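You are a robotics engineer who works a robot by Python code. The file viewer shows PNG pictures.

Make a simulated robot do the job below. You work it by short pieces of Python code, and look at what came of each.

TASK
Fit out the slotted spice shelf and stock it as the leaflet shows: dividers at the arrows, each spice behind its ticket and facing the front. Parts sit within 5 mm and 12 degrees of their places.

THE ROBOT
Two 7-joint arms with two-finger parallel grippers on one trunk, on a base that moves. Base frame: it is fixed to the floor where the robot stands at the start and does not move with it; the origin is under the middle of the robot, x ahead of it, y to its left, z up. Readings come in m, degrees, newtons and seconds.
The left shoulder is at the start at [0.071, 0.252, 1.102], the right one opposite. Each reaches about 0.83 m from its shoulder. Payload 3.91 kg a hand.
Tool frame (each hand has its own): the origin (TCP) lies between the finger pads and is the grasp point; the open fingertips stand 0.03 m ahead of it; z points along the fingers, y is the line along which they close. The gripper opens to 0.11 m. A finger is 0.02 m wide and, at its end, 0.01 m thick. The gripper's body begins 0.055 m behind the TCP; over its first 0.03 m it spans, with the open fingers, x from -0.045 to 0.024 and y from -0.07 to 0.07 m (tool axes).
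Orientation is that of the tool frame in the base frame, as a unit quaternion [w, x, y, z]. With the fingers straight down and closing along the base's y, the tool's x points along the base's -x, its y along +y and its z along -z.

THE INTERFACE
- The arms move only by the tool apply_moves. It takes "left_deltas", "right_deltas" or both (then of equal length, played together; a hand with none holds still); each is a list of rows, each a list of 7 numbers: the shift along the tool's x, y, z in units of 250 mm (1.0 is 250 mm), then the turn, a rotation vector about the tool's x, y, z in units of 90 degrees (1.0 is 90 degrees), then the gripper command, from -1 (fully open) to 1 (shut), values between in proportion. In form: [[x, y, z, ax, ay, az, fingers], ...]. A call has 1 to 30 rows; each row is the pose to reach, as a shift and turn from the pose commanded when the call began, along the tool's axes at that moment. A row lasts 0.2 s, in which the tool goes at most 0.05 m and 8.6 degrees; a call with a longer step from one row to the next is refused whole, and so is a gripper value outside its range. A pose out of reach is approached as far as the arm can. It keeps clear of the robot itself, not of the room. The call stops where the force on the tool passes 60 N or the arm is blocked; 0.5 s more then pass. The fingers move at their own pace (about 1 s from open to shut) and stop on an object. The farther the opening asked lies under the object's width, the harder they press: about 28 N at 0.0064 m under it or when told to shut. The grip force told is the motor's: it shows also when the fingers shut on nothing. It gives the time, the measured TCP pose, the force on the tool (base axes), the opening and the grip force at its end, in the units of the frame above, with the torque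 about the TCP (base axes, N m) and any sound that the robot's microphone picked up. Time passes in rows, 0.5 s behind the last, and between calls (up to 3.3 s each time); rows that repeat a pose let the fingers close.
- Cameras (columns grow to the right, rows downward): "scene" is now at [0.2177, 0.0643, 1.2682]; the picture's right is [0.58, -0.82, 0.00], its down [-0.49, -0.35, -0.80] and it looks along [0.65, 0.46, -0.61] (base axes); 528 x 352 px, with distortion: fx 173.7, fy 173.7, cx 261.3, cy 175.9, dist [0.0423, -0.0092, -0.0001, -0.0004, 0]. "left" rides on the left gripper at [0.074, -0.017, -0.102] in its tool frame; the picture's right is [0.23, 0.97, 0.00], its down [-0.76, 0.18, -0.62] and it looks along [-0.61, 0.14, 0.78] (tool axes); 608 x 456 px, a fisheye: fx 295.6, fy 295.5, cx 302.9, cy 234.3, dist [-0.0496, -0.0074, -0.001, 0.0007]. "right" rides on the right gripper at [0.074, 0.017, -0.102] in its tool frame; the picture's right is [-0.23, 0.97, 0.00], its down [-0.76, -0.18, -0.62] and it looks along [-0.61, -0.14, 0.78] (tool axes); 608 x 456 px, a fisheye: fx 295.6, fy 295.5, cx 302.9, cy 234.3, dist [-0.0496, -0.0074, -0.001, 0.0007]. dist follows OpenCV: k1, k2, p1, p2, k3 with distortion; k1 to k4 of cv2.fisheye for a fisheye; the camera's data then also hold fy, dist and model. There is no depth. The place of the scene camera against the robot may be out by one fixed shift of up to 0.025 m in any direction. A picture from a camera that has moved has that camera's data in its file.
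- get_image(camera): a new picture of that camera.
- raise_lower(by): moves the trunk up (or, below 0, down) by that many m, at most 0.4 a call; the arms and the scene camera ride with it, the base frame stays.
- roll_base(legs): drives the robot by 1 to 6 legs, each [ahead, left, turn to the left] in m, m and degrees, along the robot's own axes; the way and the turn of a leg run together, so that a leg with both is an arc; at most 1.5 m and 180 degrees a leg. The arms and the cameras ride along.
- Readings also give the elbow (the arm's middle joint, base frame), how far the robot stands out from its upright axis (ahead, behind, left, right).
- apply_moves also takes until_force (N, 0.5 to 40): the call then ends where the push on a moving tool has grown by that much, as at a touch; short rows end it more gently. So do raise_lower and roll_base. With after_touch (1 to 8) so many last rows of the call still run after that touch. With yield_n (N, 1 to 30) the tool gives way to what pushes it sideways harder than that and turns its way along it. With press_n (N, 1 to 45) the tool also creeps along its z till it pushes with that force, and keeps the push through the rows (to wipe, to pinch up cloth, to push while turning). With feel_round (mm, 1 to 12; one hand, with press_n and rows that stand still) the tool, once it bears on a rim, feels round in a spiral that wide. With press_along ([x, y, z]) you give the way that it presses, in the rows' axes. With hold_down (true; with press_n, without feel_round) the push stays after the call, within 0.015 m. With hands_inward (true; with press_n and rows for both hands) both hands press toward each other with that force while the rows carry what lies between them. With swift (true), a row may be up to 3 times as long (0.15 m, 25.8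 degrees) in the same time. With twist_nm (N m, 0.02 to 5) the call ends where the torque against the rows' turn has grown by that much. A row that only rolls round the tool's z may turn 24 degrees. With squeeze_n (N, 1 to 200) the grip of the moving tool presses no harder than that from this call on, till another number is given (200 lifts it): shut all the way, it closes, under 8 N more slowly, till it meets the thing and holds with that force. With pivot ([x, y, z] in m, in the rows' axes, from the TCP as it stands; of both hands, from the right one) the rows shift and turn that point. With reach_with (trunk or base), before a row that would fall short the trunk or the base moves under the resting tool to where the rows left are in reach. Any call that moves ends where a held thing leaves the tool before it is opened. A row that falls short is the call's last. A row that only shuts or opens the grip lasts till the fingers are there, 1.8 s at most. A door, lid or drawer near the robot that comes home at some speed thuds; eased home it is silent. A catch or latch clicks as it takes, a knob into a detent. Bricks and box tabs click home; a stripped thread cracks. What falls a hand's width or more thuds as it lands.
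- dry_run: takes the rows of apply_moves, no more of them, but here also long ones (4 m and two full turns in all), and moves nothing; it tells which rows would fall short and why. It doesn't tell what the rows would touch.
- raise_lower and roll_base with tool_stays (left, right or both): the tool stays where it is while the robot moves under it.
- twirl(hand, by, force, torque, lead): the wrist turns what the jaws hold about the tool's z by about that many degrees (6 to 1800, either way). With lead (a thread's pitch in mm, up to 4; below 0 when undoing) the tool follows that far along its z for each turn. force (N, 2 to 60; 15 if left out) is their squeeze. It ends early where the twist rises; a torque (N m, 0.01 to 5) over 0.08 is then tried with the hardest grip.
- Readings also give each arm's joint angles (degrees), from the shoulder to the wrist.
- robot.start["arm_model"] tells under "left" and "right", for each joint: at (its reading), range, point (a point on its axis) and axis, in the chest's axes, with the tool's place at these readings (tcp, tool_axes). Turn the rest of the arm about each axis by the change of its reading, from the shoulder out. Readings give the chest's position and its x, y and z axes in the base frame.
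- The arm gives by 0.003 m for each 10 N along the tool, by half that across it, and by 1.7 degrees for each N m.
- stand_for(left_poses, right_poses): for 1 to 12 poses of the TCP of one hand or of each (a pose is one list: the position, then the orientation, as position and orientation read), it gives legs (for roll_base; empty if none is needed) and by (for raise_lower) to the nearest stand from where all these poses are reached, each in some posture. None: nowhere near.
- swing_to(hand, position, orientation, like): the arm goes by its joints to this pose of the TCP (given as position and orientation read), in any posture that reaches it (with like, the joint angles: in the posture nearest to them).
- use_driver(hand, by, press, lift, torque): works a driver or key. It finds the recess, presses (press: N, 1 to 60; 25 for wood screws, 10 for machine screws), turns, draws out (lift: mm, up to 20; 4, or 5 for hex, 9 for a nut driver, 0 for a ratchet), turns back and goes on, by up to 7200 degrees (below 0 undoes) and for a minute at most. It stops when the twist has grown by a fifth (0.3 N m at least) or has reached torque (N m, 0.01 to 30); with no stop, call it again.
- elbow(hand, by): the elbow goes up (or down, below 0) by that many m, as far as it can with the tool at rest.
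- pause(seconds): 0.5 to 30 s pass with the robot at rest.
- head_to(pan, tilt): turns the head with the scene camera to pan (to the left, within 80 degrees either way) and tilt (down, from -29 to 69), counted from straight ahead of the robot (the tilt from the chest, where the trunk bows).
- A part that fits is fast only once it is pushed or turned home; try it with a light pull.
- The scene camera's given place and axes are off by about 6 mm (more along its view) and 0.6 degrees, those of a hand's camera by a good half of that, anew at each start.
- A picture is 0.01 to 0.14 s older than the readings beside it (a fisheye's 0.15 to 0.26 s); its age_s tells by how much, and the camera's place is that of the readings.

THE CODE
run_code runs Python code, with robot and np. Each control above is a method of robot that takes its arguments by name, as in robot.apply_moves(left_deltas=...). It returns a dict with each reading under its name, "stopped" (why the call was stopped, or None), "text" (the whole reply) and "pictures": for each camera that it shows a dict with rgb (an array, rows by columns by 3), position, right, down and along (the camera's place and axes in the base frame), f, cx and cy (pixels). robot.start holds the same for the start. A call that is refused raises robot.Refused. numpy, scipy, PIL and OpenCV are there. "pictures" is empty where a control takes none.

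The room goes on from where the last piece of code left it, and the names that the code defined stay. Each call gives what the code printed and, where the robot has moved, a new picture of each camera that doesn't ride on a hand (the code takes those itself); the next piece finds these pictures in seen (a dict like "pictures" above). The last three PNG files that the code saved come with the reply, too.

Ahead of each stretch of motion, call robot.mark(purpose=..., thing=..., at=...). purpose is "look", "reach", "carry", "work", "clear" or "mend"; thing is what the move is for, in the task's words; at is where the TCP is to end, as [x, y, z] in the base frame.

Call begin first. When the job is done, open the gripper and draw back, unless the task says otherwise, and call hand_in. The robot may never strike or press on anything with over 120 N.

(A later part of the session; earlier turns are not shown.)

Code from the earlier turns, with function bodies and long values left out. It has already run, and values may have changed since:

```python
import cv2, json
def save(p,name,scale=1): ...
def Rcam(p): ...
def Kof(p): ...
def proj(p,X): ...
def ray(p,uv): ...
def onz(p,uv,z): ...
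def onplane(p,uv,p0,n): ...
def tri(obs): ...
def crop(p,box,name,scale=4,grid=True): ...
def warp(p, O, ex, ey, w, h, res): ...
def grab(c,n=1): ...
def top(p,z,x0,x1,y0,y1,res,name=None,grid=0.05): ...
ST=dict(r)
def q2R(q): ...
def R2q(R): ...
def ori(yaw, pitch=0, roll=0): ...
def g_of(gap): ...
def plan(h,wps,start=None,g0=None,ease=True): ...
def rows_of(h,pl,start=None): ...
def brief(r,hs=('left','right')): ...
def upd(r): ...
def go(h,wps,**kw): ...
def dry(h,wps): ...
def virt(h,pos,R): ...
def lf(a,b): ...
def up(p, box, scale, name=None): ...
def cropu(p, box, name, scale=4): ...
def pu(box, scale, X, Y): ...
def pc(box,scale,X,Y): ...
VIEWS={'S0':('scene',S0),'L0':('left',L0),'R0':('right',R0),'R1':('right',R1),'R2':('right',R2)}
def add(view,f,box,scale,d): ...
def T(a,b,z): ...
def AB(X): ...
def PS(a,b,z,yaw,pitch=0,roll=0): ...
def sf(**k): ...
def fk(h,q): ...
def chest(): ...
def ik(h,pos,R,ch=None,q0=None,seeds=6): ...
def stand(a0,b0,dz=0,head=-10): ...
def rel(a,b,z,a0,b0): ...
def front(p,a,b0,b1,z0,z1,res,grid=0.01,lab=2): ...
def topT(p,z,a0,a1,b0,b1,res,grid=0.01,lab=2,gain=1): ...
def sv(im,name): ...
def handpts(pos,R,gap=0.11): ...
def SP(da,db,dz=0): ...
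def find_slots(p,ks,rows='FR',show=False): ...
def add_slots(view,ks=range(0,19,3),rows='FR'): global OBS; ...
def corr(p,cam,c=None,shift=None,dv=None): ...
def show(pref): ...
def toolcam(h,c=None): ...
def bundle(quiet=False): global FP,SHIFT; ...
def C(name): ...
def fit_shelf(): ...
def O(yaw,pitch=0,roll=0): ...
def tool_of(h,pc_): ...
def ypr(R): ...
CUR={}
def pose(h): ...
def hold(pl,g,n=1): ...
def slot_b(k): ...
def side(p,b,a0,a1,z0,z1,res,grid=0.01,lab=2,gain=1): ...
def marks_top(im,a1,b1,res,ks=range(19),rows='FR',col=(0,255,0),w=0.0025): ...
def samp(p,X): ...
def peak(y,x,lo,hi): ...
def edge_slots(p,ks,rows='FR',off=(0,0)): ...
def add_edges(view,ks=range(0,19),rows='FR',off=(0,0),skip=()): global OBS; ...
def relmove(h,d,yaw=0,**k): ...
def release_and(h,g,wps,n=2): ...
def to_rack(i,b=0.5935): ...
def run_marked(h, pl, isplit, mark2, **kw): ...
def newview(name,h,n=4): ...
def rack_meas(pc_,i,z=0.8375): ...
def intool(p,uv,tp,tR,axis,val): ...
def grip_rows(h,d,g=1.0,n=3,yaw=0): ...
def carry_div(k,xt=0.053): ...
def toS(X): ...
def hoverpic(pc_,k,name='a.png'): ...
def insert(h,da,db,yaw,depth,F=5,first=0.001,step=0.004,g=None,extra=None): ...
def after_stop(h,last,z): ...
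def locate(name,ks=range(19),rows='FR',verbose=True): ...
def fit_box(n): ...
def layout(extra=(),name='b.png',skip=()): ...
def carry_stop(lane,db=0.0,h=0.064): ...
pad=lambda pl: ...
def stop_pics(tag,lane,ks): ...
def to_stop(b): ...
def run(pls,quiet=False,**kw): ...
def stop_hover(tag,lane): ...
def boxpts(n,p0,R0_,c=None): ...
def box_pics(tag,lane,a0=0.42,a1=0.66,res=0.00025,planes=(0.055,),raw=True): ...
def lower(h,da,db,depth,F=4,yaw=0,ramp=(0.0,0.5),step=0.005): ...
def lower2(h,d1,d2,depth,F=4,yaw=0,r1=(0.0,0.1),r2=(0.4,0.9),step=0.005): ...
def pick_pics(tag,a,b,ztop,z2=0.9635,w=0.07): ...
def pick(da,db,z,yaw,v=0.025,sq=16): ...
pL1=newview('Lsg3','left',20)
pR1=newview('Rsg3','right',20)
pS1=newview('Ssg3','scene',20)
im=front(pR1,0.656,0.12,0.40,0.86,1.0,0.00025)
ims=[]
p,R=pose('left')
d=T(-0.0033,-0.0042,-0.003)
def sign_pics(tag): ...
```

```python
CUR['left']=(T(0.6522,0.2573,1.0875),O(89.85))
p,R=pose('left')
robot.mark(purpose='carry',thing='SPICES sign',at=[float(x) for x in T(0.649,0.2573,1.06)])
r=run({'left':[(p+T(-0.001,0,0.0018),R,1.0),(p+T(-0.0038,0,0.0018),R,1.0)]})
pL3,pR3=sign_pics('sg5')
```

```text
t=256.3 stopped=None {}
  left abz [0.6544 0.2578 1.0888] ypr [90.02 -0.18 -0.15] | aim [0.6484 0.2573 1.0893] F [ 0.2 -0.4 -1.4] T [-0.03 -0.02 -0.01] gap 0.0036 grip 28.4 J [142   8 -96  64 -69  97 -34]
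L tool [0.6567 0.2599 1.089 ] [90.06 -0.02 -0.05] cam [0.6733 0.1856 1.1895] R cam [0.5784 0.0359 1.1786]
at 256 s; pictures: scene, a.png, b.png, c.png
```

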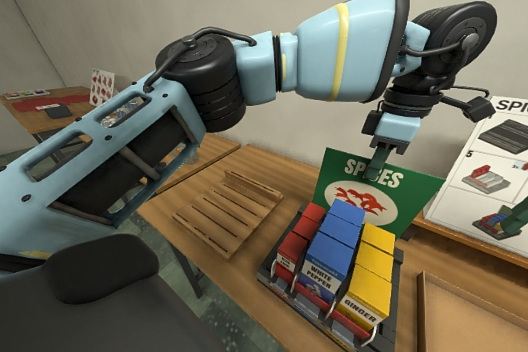

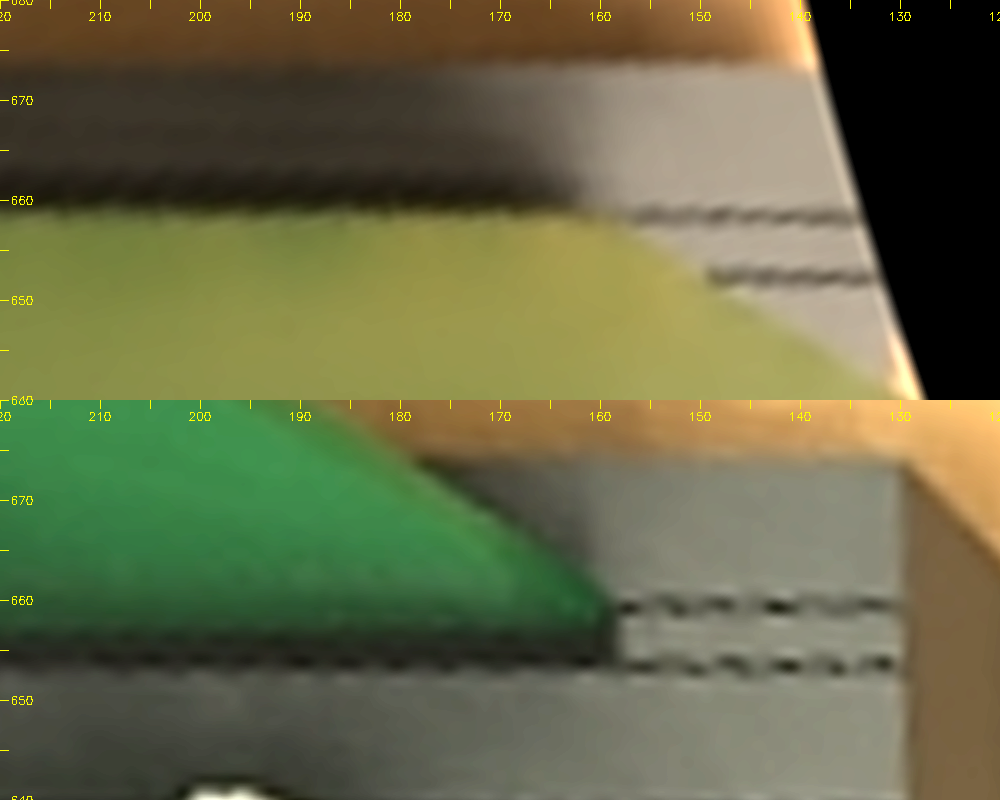

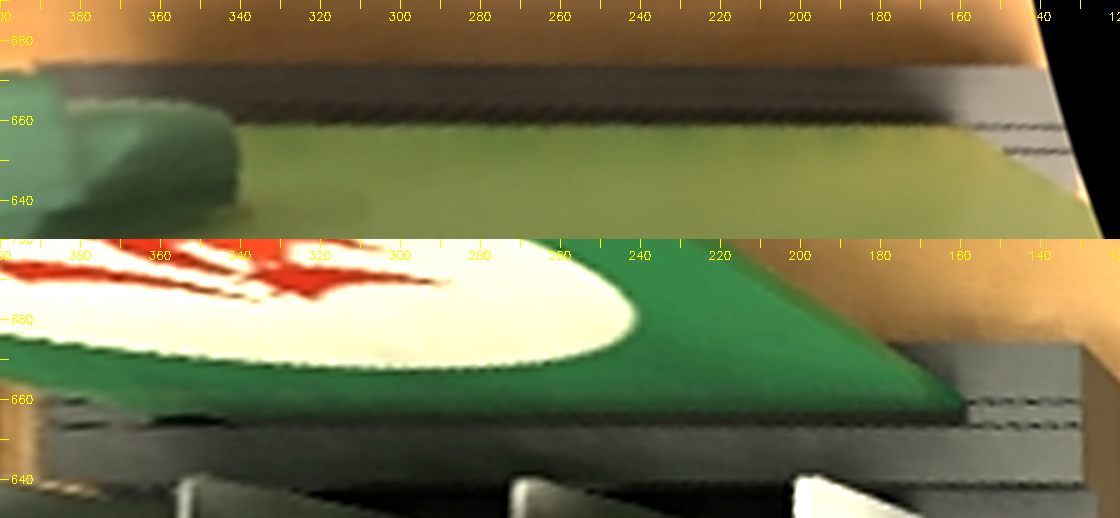

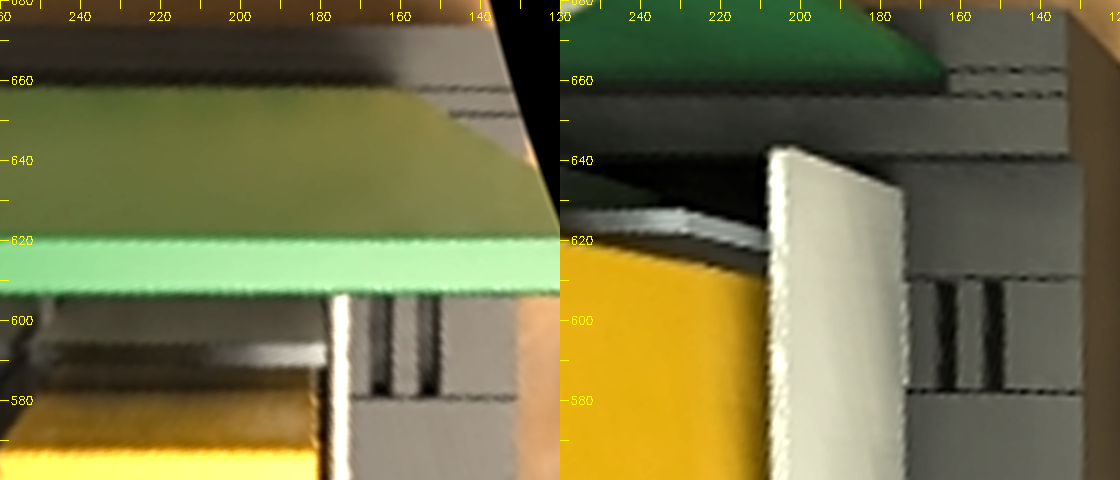

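```python
p,R=pose('left')
q=p+T(-0.002,0.0008,0)
pl=[(q,R,1.0)]+[(q-[0,0,z],R,1.0) for z in (0.0015,0.004,0.008,0.012,0.016,0.02,0.024,0.028,0.032,0.036,0.04,0.044)]
z0=ST['left_position'][2]
r=run({'left':pl},until_force=6); last=pl[-1]
print('went down',z0-r['left_position'][2])
pL4,pR4=sign_pics('sg6')
pS=newview('Ssg6','scene',10); sv(front(pS,0.655,0.12,0.40,0.84,1.12,0.0003),'c.png')
```

```text
t=257.7 stopped=stopped in row 4 (left hand): the force on the tool changed by as much as was asked; the commanded pose now lies on the row's line, as far along as the tool got {'stopped in row 4 (left hand)': "the force on the tool changed by as much as was asked; the commanded pose now lies on the row's line, as far along as the tool got"}
  left abz [0.6519 0.2598 1.089 ] ypr [90.02 -0.34 -0.13] | aim [0.6464 0.2581 1.0453] F [ 0.4 -0.1  0.5] T [ 0.02 -0.07  0.01] gap 0.0036 grip 27.1 J [142   8 -96  65 -69  97 -33]
went down -0.00019999999999997797
L tool [0.6529 0.261  1.0893] [90.   -0.07 -0.08] cam [0.6694 0.1866 1.1897] R cam [0.5782 0.0359 1.1786]
at 258 s; pictures: scene, a.png, b.png, c.png
```

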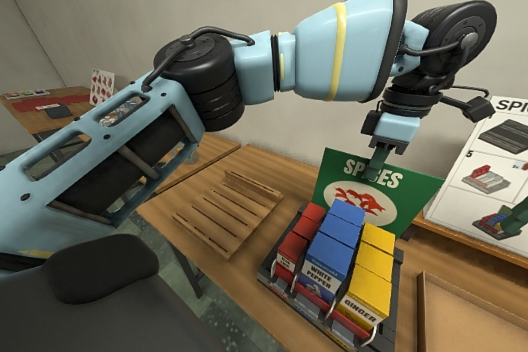

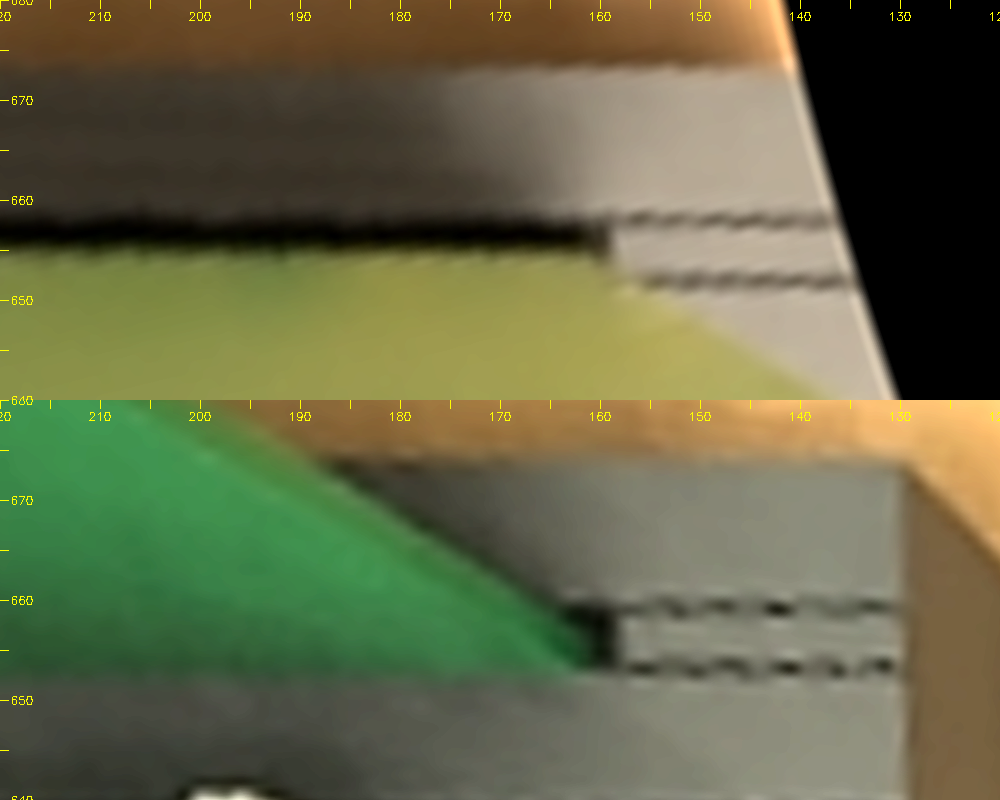

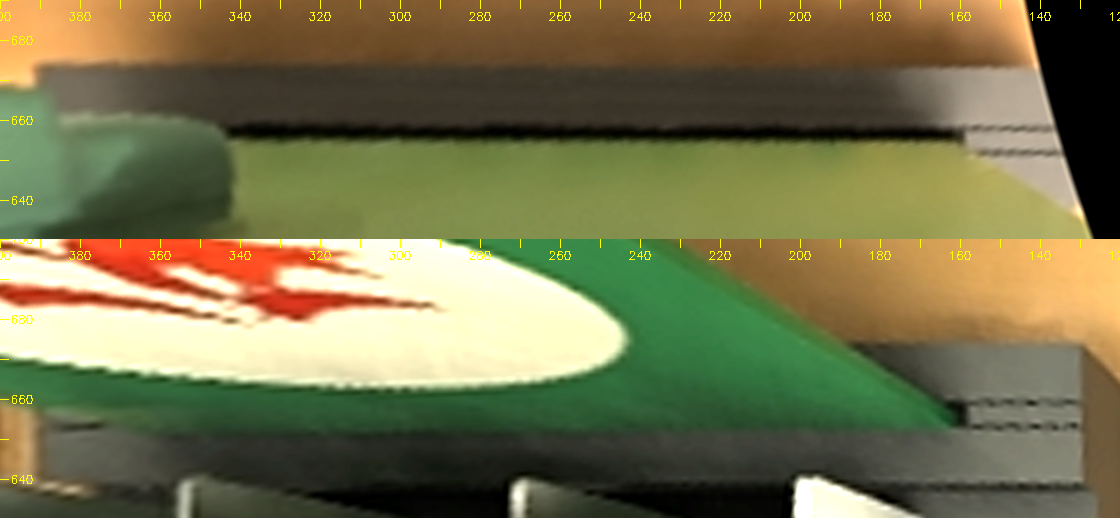

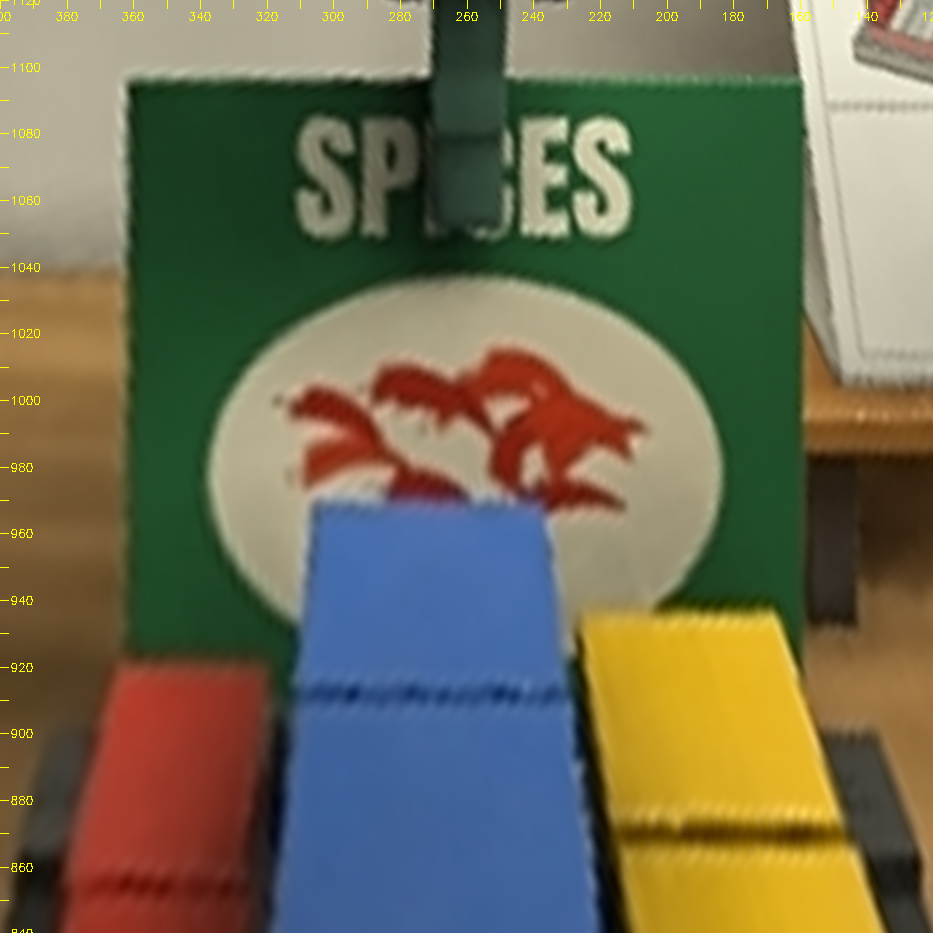

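```python
CUR['left']=(T(0.6464,0.2581,1.088),O(89.85))
p,R=pose('left')
steps=[(0.0003,-0.001),(0.0007,-0.002),(0.0013,-0.0022),(0.0019,-0.0022),(0.0025,-0.0022),(0.0031,-0.0022),(0.0037,-0.0022),(0.0042,-0.0022)]
pl=[(p+T(a,b,0),R,1.0) for a,b in steps]; pl+=[pl[-1]]*3
z0=ST['left_position'][2]
r=run({'left':pl},press_n=1.5); last=pl[-1]
print(r['text']); print('went down',z0-r['left_position'][2])
pL5,pR5=sign_pics('sg7')
pS=newview('Ssg7','scene',10); sv(front(pS,0.655,0.12,0.40,0.84,1.12,0.0003),'c.png')
```

```text
t=260.0 stopped=None {}
  left abz [0.6559 0.2577 1.0863] ypr [90.02 -0.41 -0.05] | aim [0.6506 0.2559 1.088 ] F [-0.5  2.2  2.1] T [0.14 0.06 0.  ] gap 0.0036 grip 28.0 J [142   7 -96  63 -69  97 -34]
t: 260.0
left_position: [0.6907, 0.1399, 1.0863]
left_orientation: [0.003, -0.643, 0.766, 0.002]
left_ft_force: [-0.1, 2.3, 2.1]
left_mean force: [0.42, 1.69, 1.25]
left_ft_torque: [0.15, 0.03, 0.0]
left_finger_gap: 0.0036
left_grasp_force: 28.0
left_joint angles: [141.5, 7.2, -96.2, 63.0, -69.1, 97.3, -33.9]
left_elbow: [0.54, 0.404, 1.23]
right_position: [0.6498, -0.095, 1.072]
right_orientation: [0.0, 0.089, 0.996, 0.001]
right_ft_force: [0.2, 0.4, -0.5]
right_mean force: [-0.09, -0.09, 0.01]
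right_ft_torque: [0.0, -0.01, -0.03]
right_finger_gap: 0.0751
right_grasp_force: 0.0
right_joint angles: [136.4, 33.4, -89.7, 79.7, -77.6, 101.8, -132.4]
right_elbow: [0.3945, -0.2577, 1.1916]
left joints allow a turn about the tool's z of: [140.0, -220.0]
trunk travel left (down, up): [-0.37, 0.145]
robot x, y, heading: [0.1201, 0.2138, -10.1]
stands out: [0.63, 0.301, 0.336, 0.478]
chest position: [0.1728, 0.2026, 1.1151]
chest axes: [[0.8578, -0.1537, -0.4905], [0.1763, 0.9843, -0.0002], [0.4829, -0.0863, 0.8714]]
head pan, tilt: [35.3, 37.2]
went down 0.0026999999999999247
L tool [0.6571 0.2593 1.086 ] [90.1  -0.25 -0.02] cam [0.6738 0.1847 1.1862] R cam [0.5782 0.0361 1.1786]
at 260 s; pictures: scene, a.png, b.png, c.png
```

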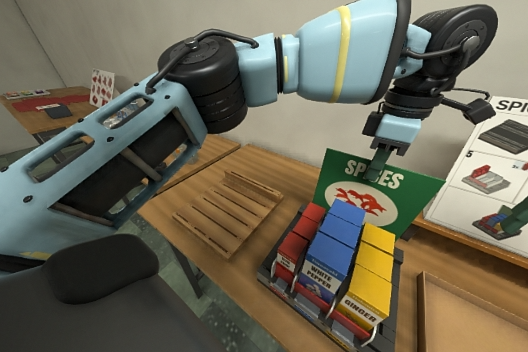

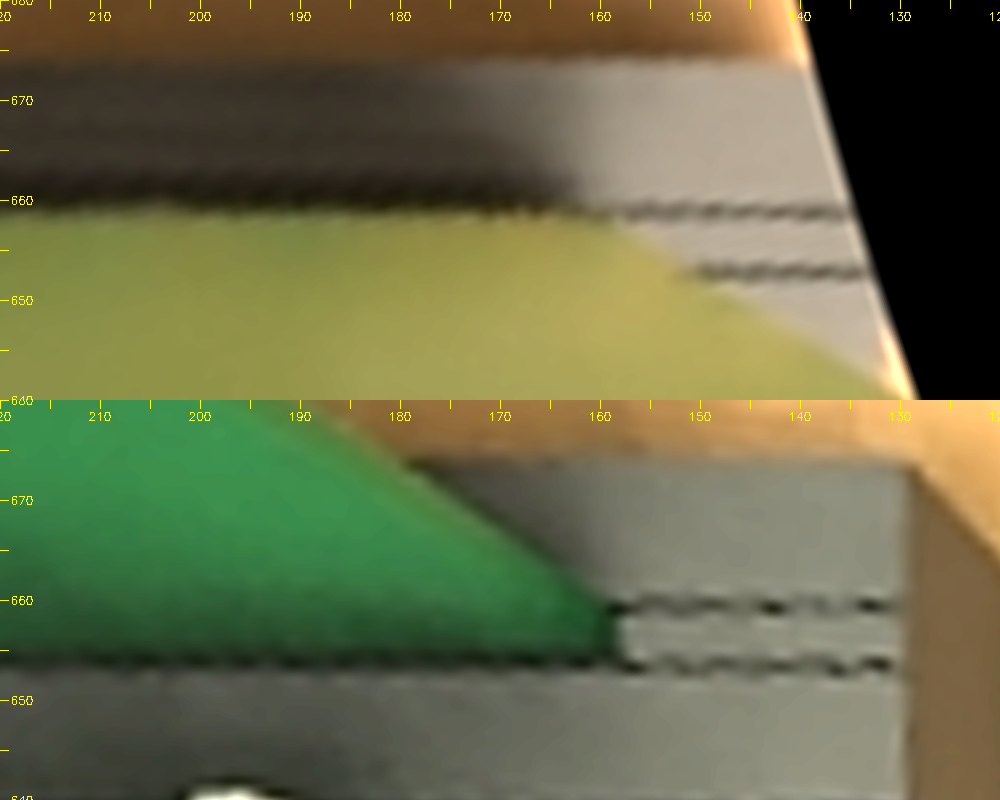

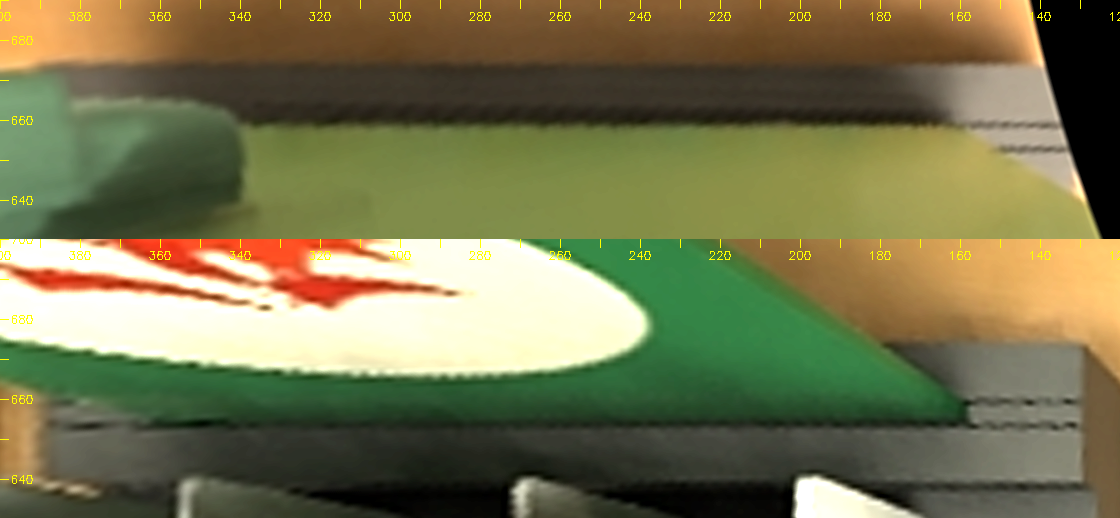

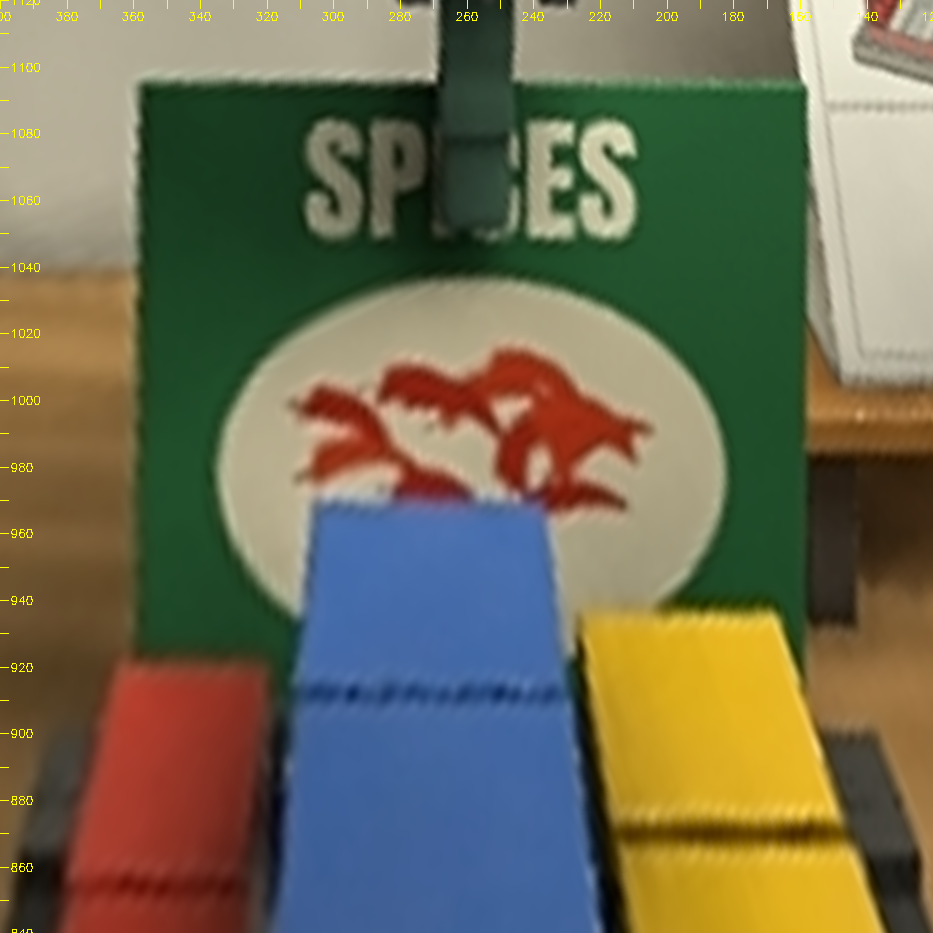

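```python
CUR['left']=(T(0.6506,0.2559,1.085),O(89.85))
p,R=pose('left')
q=p+T(-0.0007,0.0019,0)
pl=[(q,R,1.0)]+[(q-[0,0,z],R,1.0) for z in (0.002,0.006,0.01,0.014,0.018,0.022,0.026,0.03,0.034,0.038,0.042,0.046,0.05)]
z0=ST['left_position'][2]
r=run({'left':pl},until_force=6); last=pl[-1]
print('went down',z0-r['left_position'][2])
pL6,pR6=sign_pics('sg8')
pS=newview('Ssg8','scene',10); sv(front(pS,0.655,0.12,0.40,0.84,1.12,0.0003),'c.png')
```

```text
t=262.4 stopped=stopped in row 9 (left hand): the force on the tool changed by as much as was asked; the commanded pose now lies on the row's line, as far along as the tool got {'stopped in row 9 (left hand)': "the force on the tool changed by as much as was asked; the commanded pose now lies on the row's line, as far along as the tool got"}
  left abz [0.6544 0.259  1.065 ] ypr [90.02 -0.34 -0.13] | aim [0.6499 0.2578 1.035 ] F [-0.2  0.1  0.1] T [-0.02  0.03  0.  ] gap 0.0036 grip 28.0 J [140   9 -97  66 -70  95 -33]
went down 0.021300000000000097
L tool [0.656  0.2601 1.0664] [90.06 -0.12 -0.08] cam [0.6725 0.1856 1.1668] R cam [0.5782 0.036  1.1786]
at 262 s; pictures: scene, a.png, b.png, c.png
```

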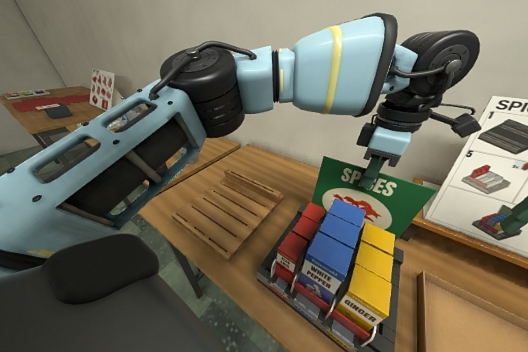

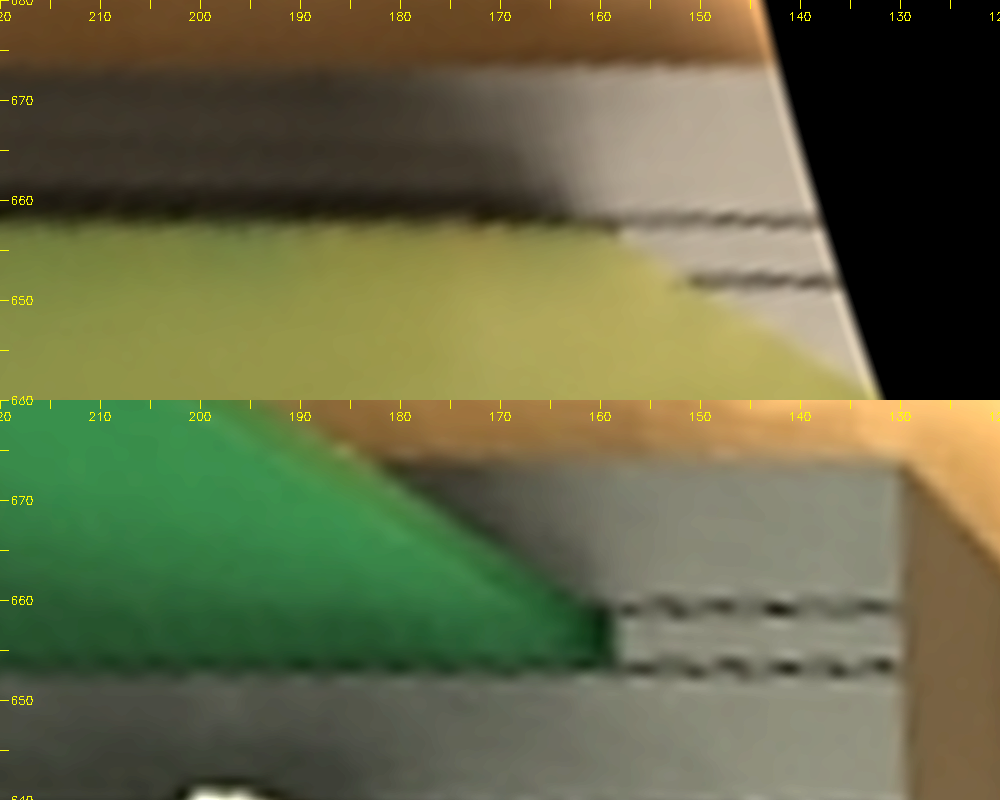

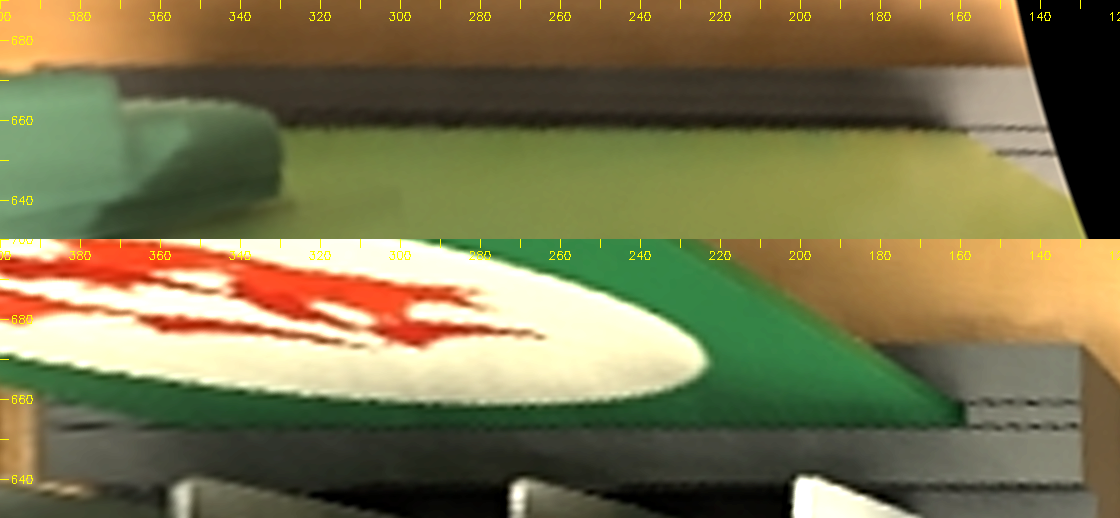

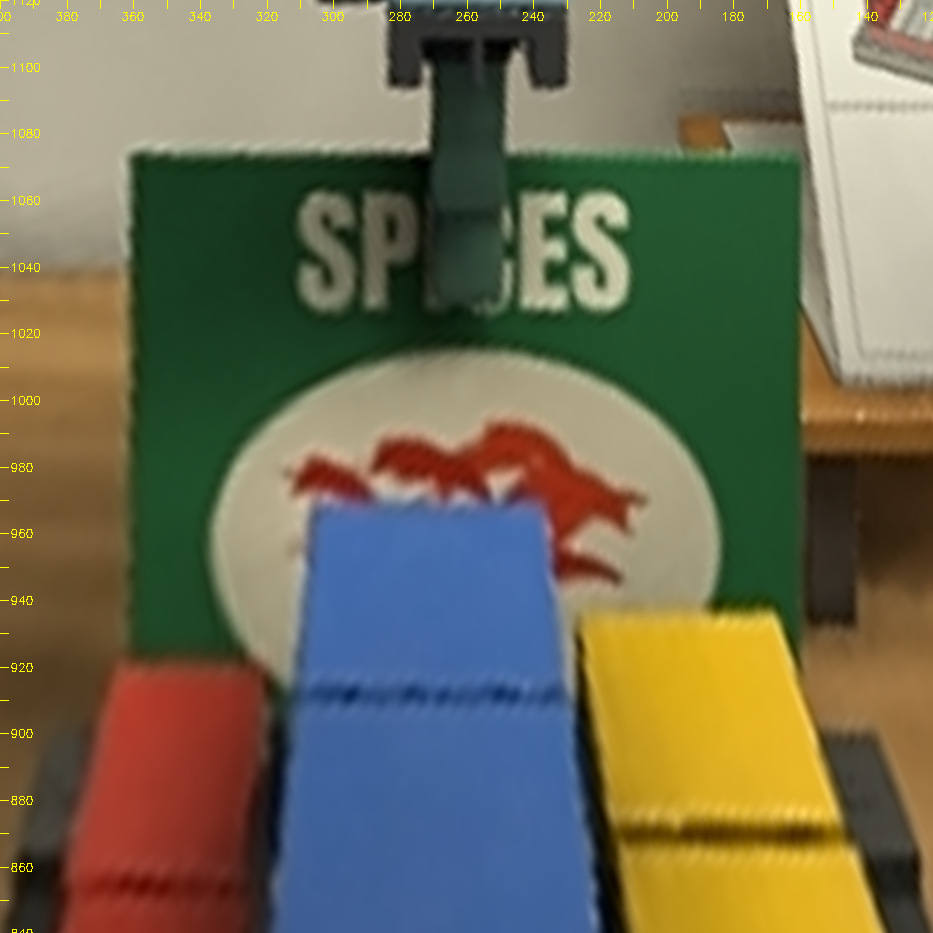

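```python
CUR['left']=(T(0.6499,0.2578,1.065),O(89.85))
p,R=pose('left')
tgt=T(0.56,0.53,1.15)
pl=[(p,R,g_of(0.016)),(p,R,g_of(0.036)),(p,R,g_of(0.04))]+plan('left',[dict(p=p+[0,0,0.08],g=g_of(0.05),v=0.025,blend=0.02),dict(p=tgt,g=g_of(0.08))],g0=g_of(0.04))
print(np.array([list(AB(x[0]))+[x[2]] for x in pl]).round(3))
d=robot.dry_run(left_deltas=rows_of('left',pl)); print(d['text'])
if 'every row is in reach' in d['text']:
    robot.mark(purpose='clear',thing='SPICES sign',at=[float(x) for x in tgt])
    r=run({'left':pl})
    pS=newview('Sfin','scene',16); pRf=newview('Rfin','right',12)
    sv(front(pS,0.655,0.12,0.40,0.84,1.12,0.0003),'c.png')
    sv(np.hstack([side(pc,0.160,0.60,0.70,0.86,1.09,0.00025,gain=1.5) for pc in (pR6,pRf)]),'a.png')
    im=pS['rgb'][130:352,230:460]; sv(cv2.resize(im,None,fx=4.5,fy=4.5,interpolation=cv2.INTER_CUBIC),'b.png')
```

```text
[[ 0.65   0.258  1.065  0.709]
 [ 0.65   0.258  1.065  0.345]
 [ 0.65   0.258  1.065  0.273]
 [ 0.65   0.258  1.078  0.244]
 [ 0.65   0.258  1.101  0.191]
 [ 0.65   0.258  1.124  0.138]
 [ 0.644  0.274  1.145  0.058]
 [ 0.631  0.314  1.146 -0.022]
 [ 0.618  0.354  1.147 -0.101]
 [ 0.605  0.393  1.147 -0.181]
 [ 0.592  0.433  1.148 -0.26 ]
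 [ 0.579  0.473  1.149 -0.339]
 [ 0.566  0.512  1.15  -0.419]
 [ 0.56   0.53   1.15  -0.455]]
every row is in reach
t=266.2 stopped=None {}
  left abz [0.565  0.5319 1.1497] ypr [90.02 -0.01 -0.16] | aim [0.56 0.53 1.15] F [ 0.2 -0.8  0.3] T [-0.01 -0.01 -0.02] gap 0.0825 grip 0.1 J [151  51 -92  95 -68 110 -43]
at 266 s; pictures: scene, c.png, a.png, b.png
```

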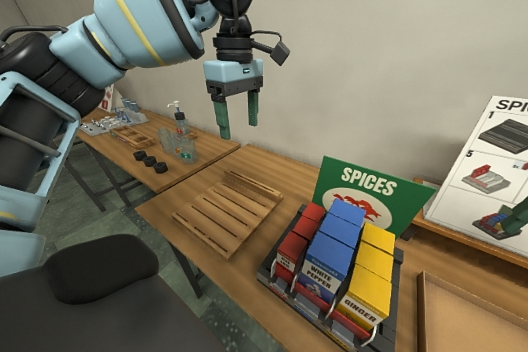

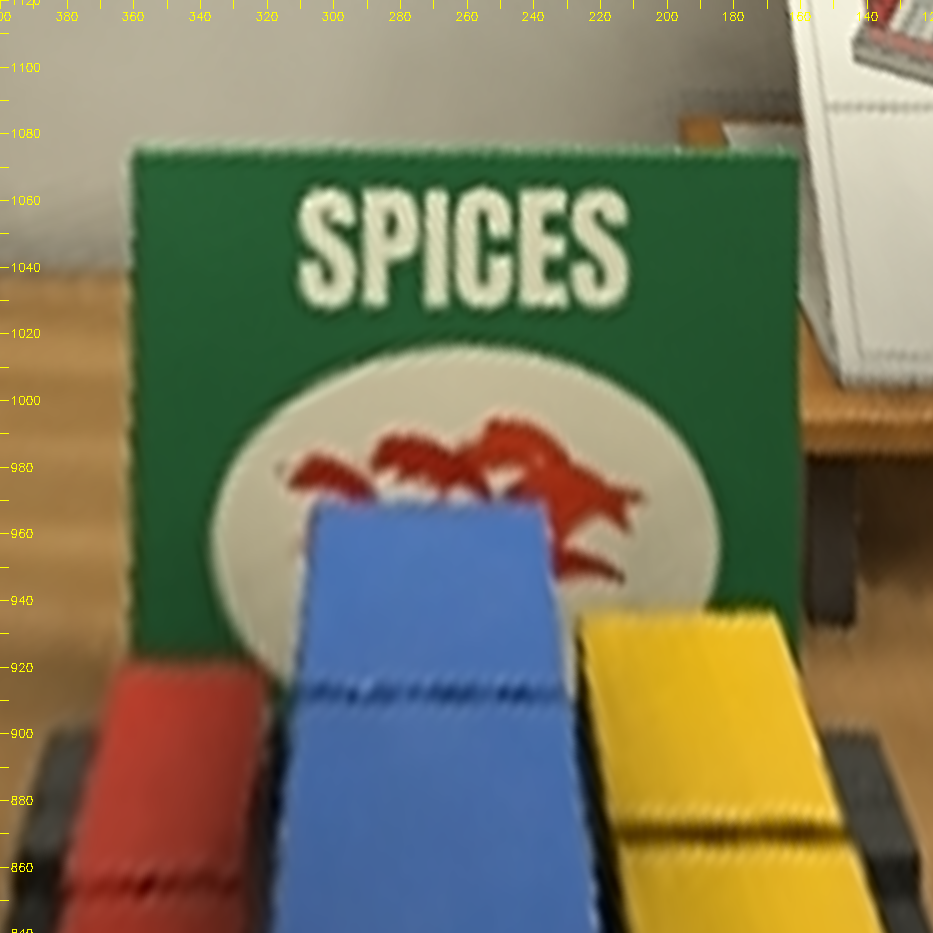

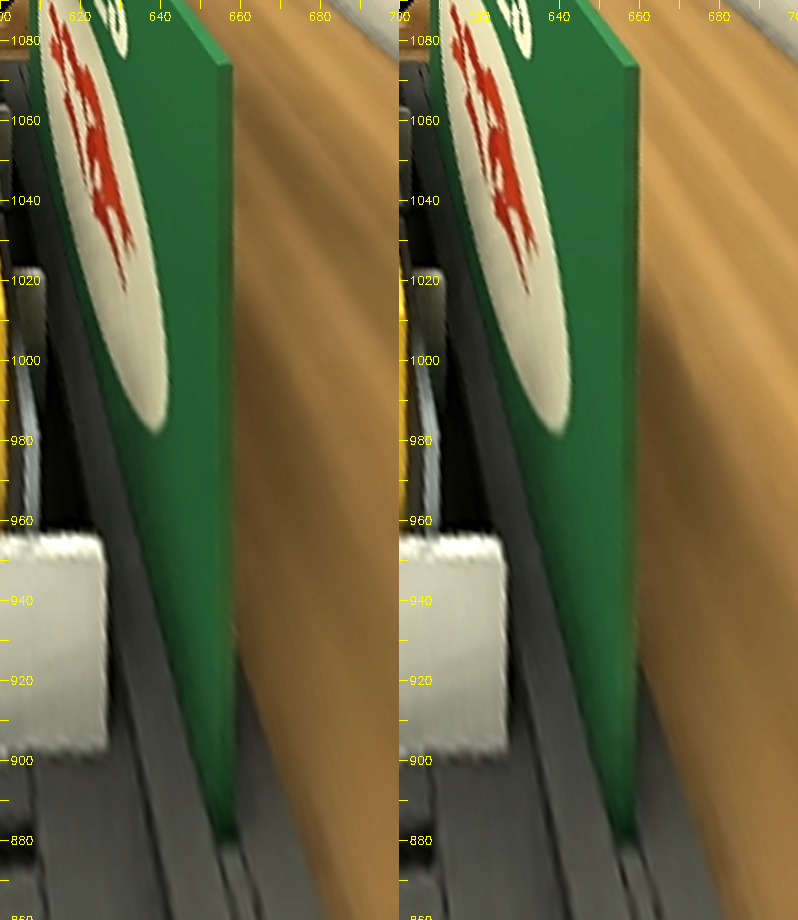

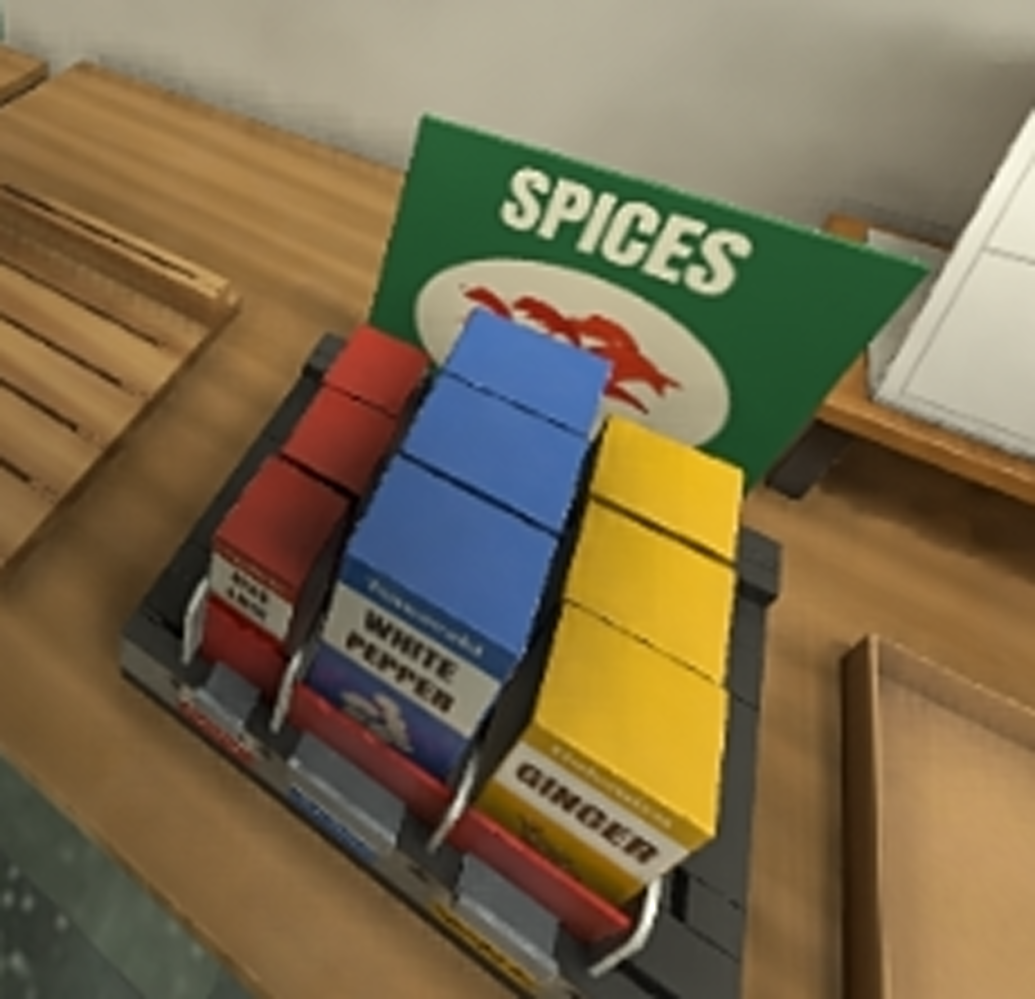

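```python
r=robot.pause(seconds=2)
pS=newview('Sfin2','scene',16); pRf2=newview('Rfin2','right',12); pLf=newview('Lfin2','left',8)
sv(np.hstack([side(pc,0.160,0.60,0.70,0.86,1.09,0.0003,gain=1.5) for pc in (pRf,pRf2)]+[cv2.resize(topT(pS,0.9254,0.39,0.70,0.12,0.40,0.0004,gain=1.3),(692,766))[:side(pRf,0.160,0.60,0.70,0.86,1.09,0.0003).shape[0]]]) if side(pRf,0.160,0.60,0.70,0.86,1.09,0.0003).shape[0]<=766 else side(pRf2,0.160,0.60,0.70,0.86,1.09,0.0003,gain=1.5),'a.png')
up(VIEWS['Rfin2'][1],(0,0,608,456),1.8,'b.png')
sv(np.hstack([topT(pS,z,0.42,0.63,b0,b1,0.0003,gain=1.2) for z,b0,b1 in ((0.9674,0.29,0.37),(1.0114,0.23,0.315),(0.9824,0.165,0.25))]),'c.png')
print(r['text'])
```

```text
t: 268.2
left_position: [0.6489, 0.4255, 1.1498]
left_orientation: [0.001, -0.643, 0.766, 0.001]
left_ft_force: [0.6, -0.2, 1.1]
left_mean force: [-0.28, 0.02, -0.02]
left_ft_torque: [-0.03, 0.0, 0.0]
left_finger_gap: 0.0795
left_grasp_force: 0.1
left_joint angles: [150.7, 51.4, -92.0, 94.9, -67.9, 110.2, -42.7]
left_elbow: [0.4731, 0.649, 1.2261]
right_position: [0.6499, -0.0952, 1.0719]
right_orientation: [0.0, 0.089, 0.996, 0.001]
right_ft_force: [0.3, 0.7, 0.4]
right_mean force: [-0.12, 0.15, 0.2]
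right_ft_torque: [0.03, -0.02, 0.01]
right_finger_gap: 0.0751
right_grasp_force: 0.0
right_joint angles: [136.5, 33.4, -89.7, 79.7, -77.5, 101.9, -132.4]
right_elbow: [0.3945, -0.2577, 1.1916]
trunk travel left (down, up): [-0.37, 0.145]
robot x, y, heading: [0.1201, 0.2138, -10.1]
stands out: [0.627, 0.301, 0.562, 0.478]
chest position: [0.1731, 0.2016, 1.114]
chest axes: [[0.8573, -0.1536, -0.4913], [0.1763, 0.9843, 0.0], [0.4836, -0.0866, 0.871]]
head pan, tilt: [35.3, 37.2]
at 268 s; pictures: scene, a.png, b.png, c.png
```

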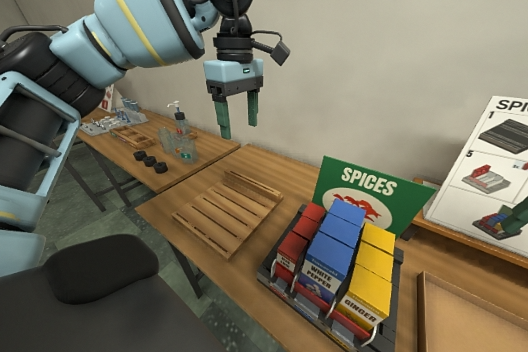

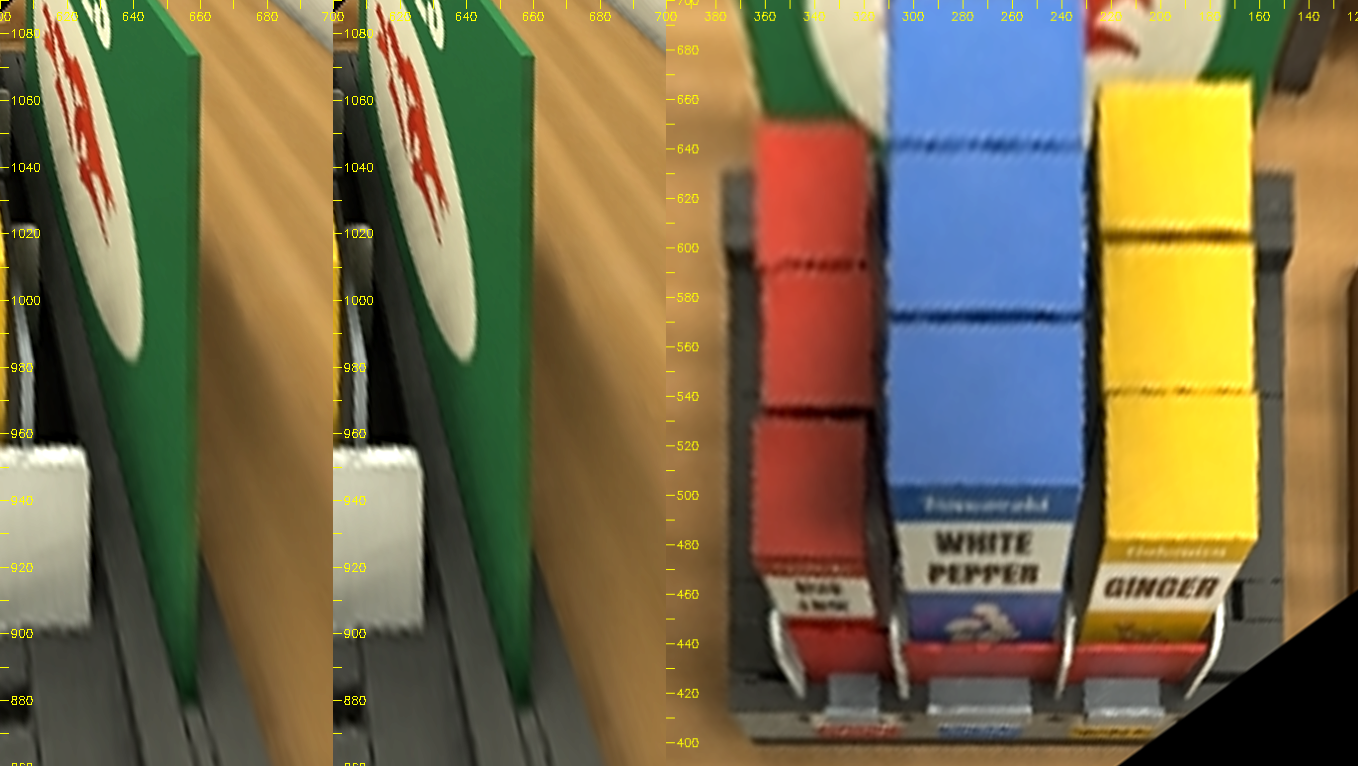

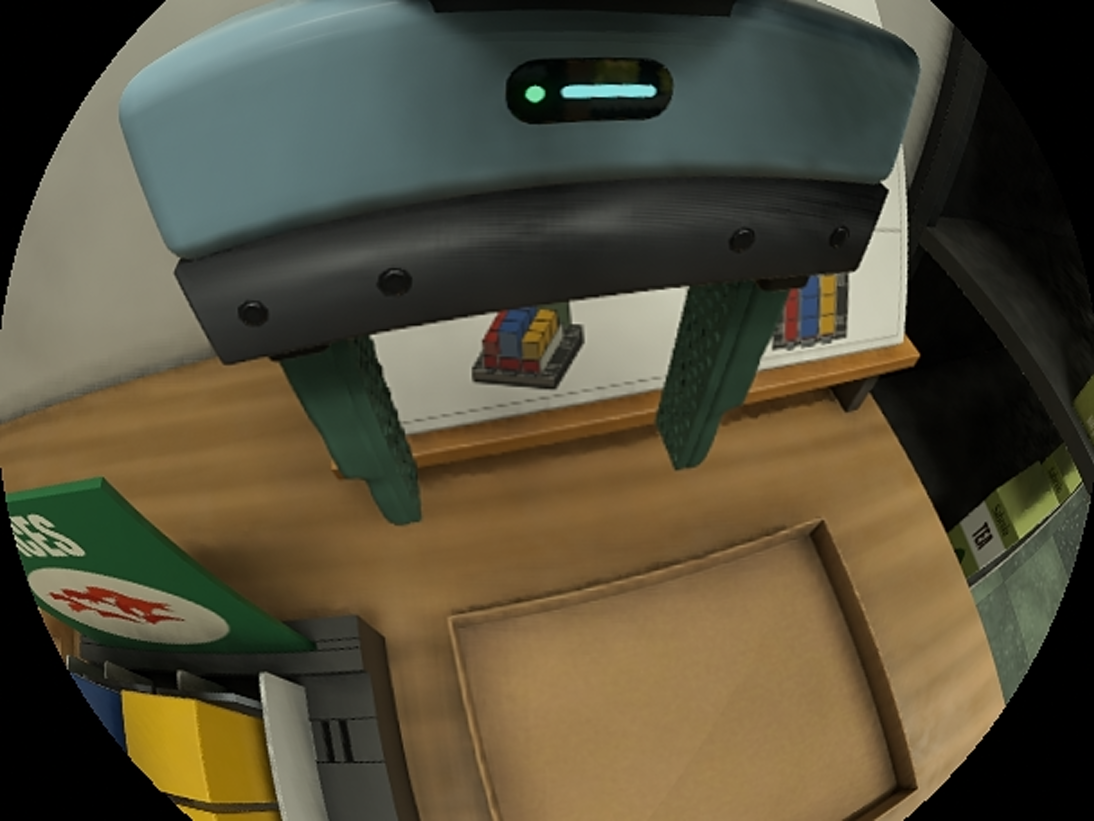

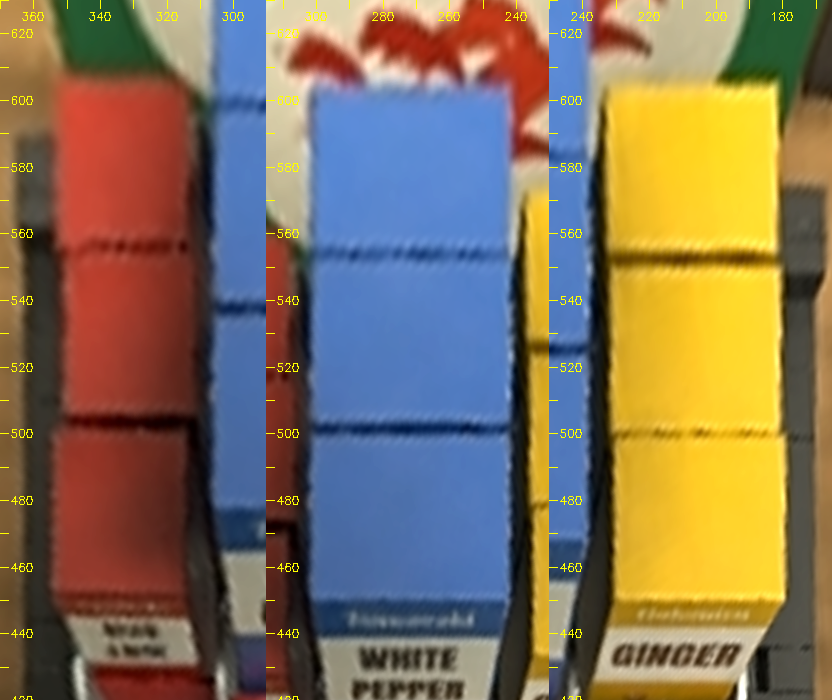

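Request:
hand_in()

```text
Handed in.
```

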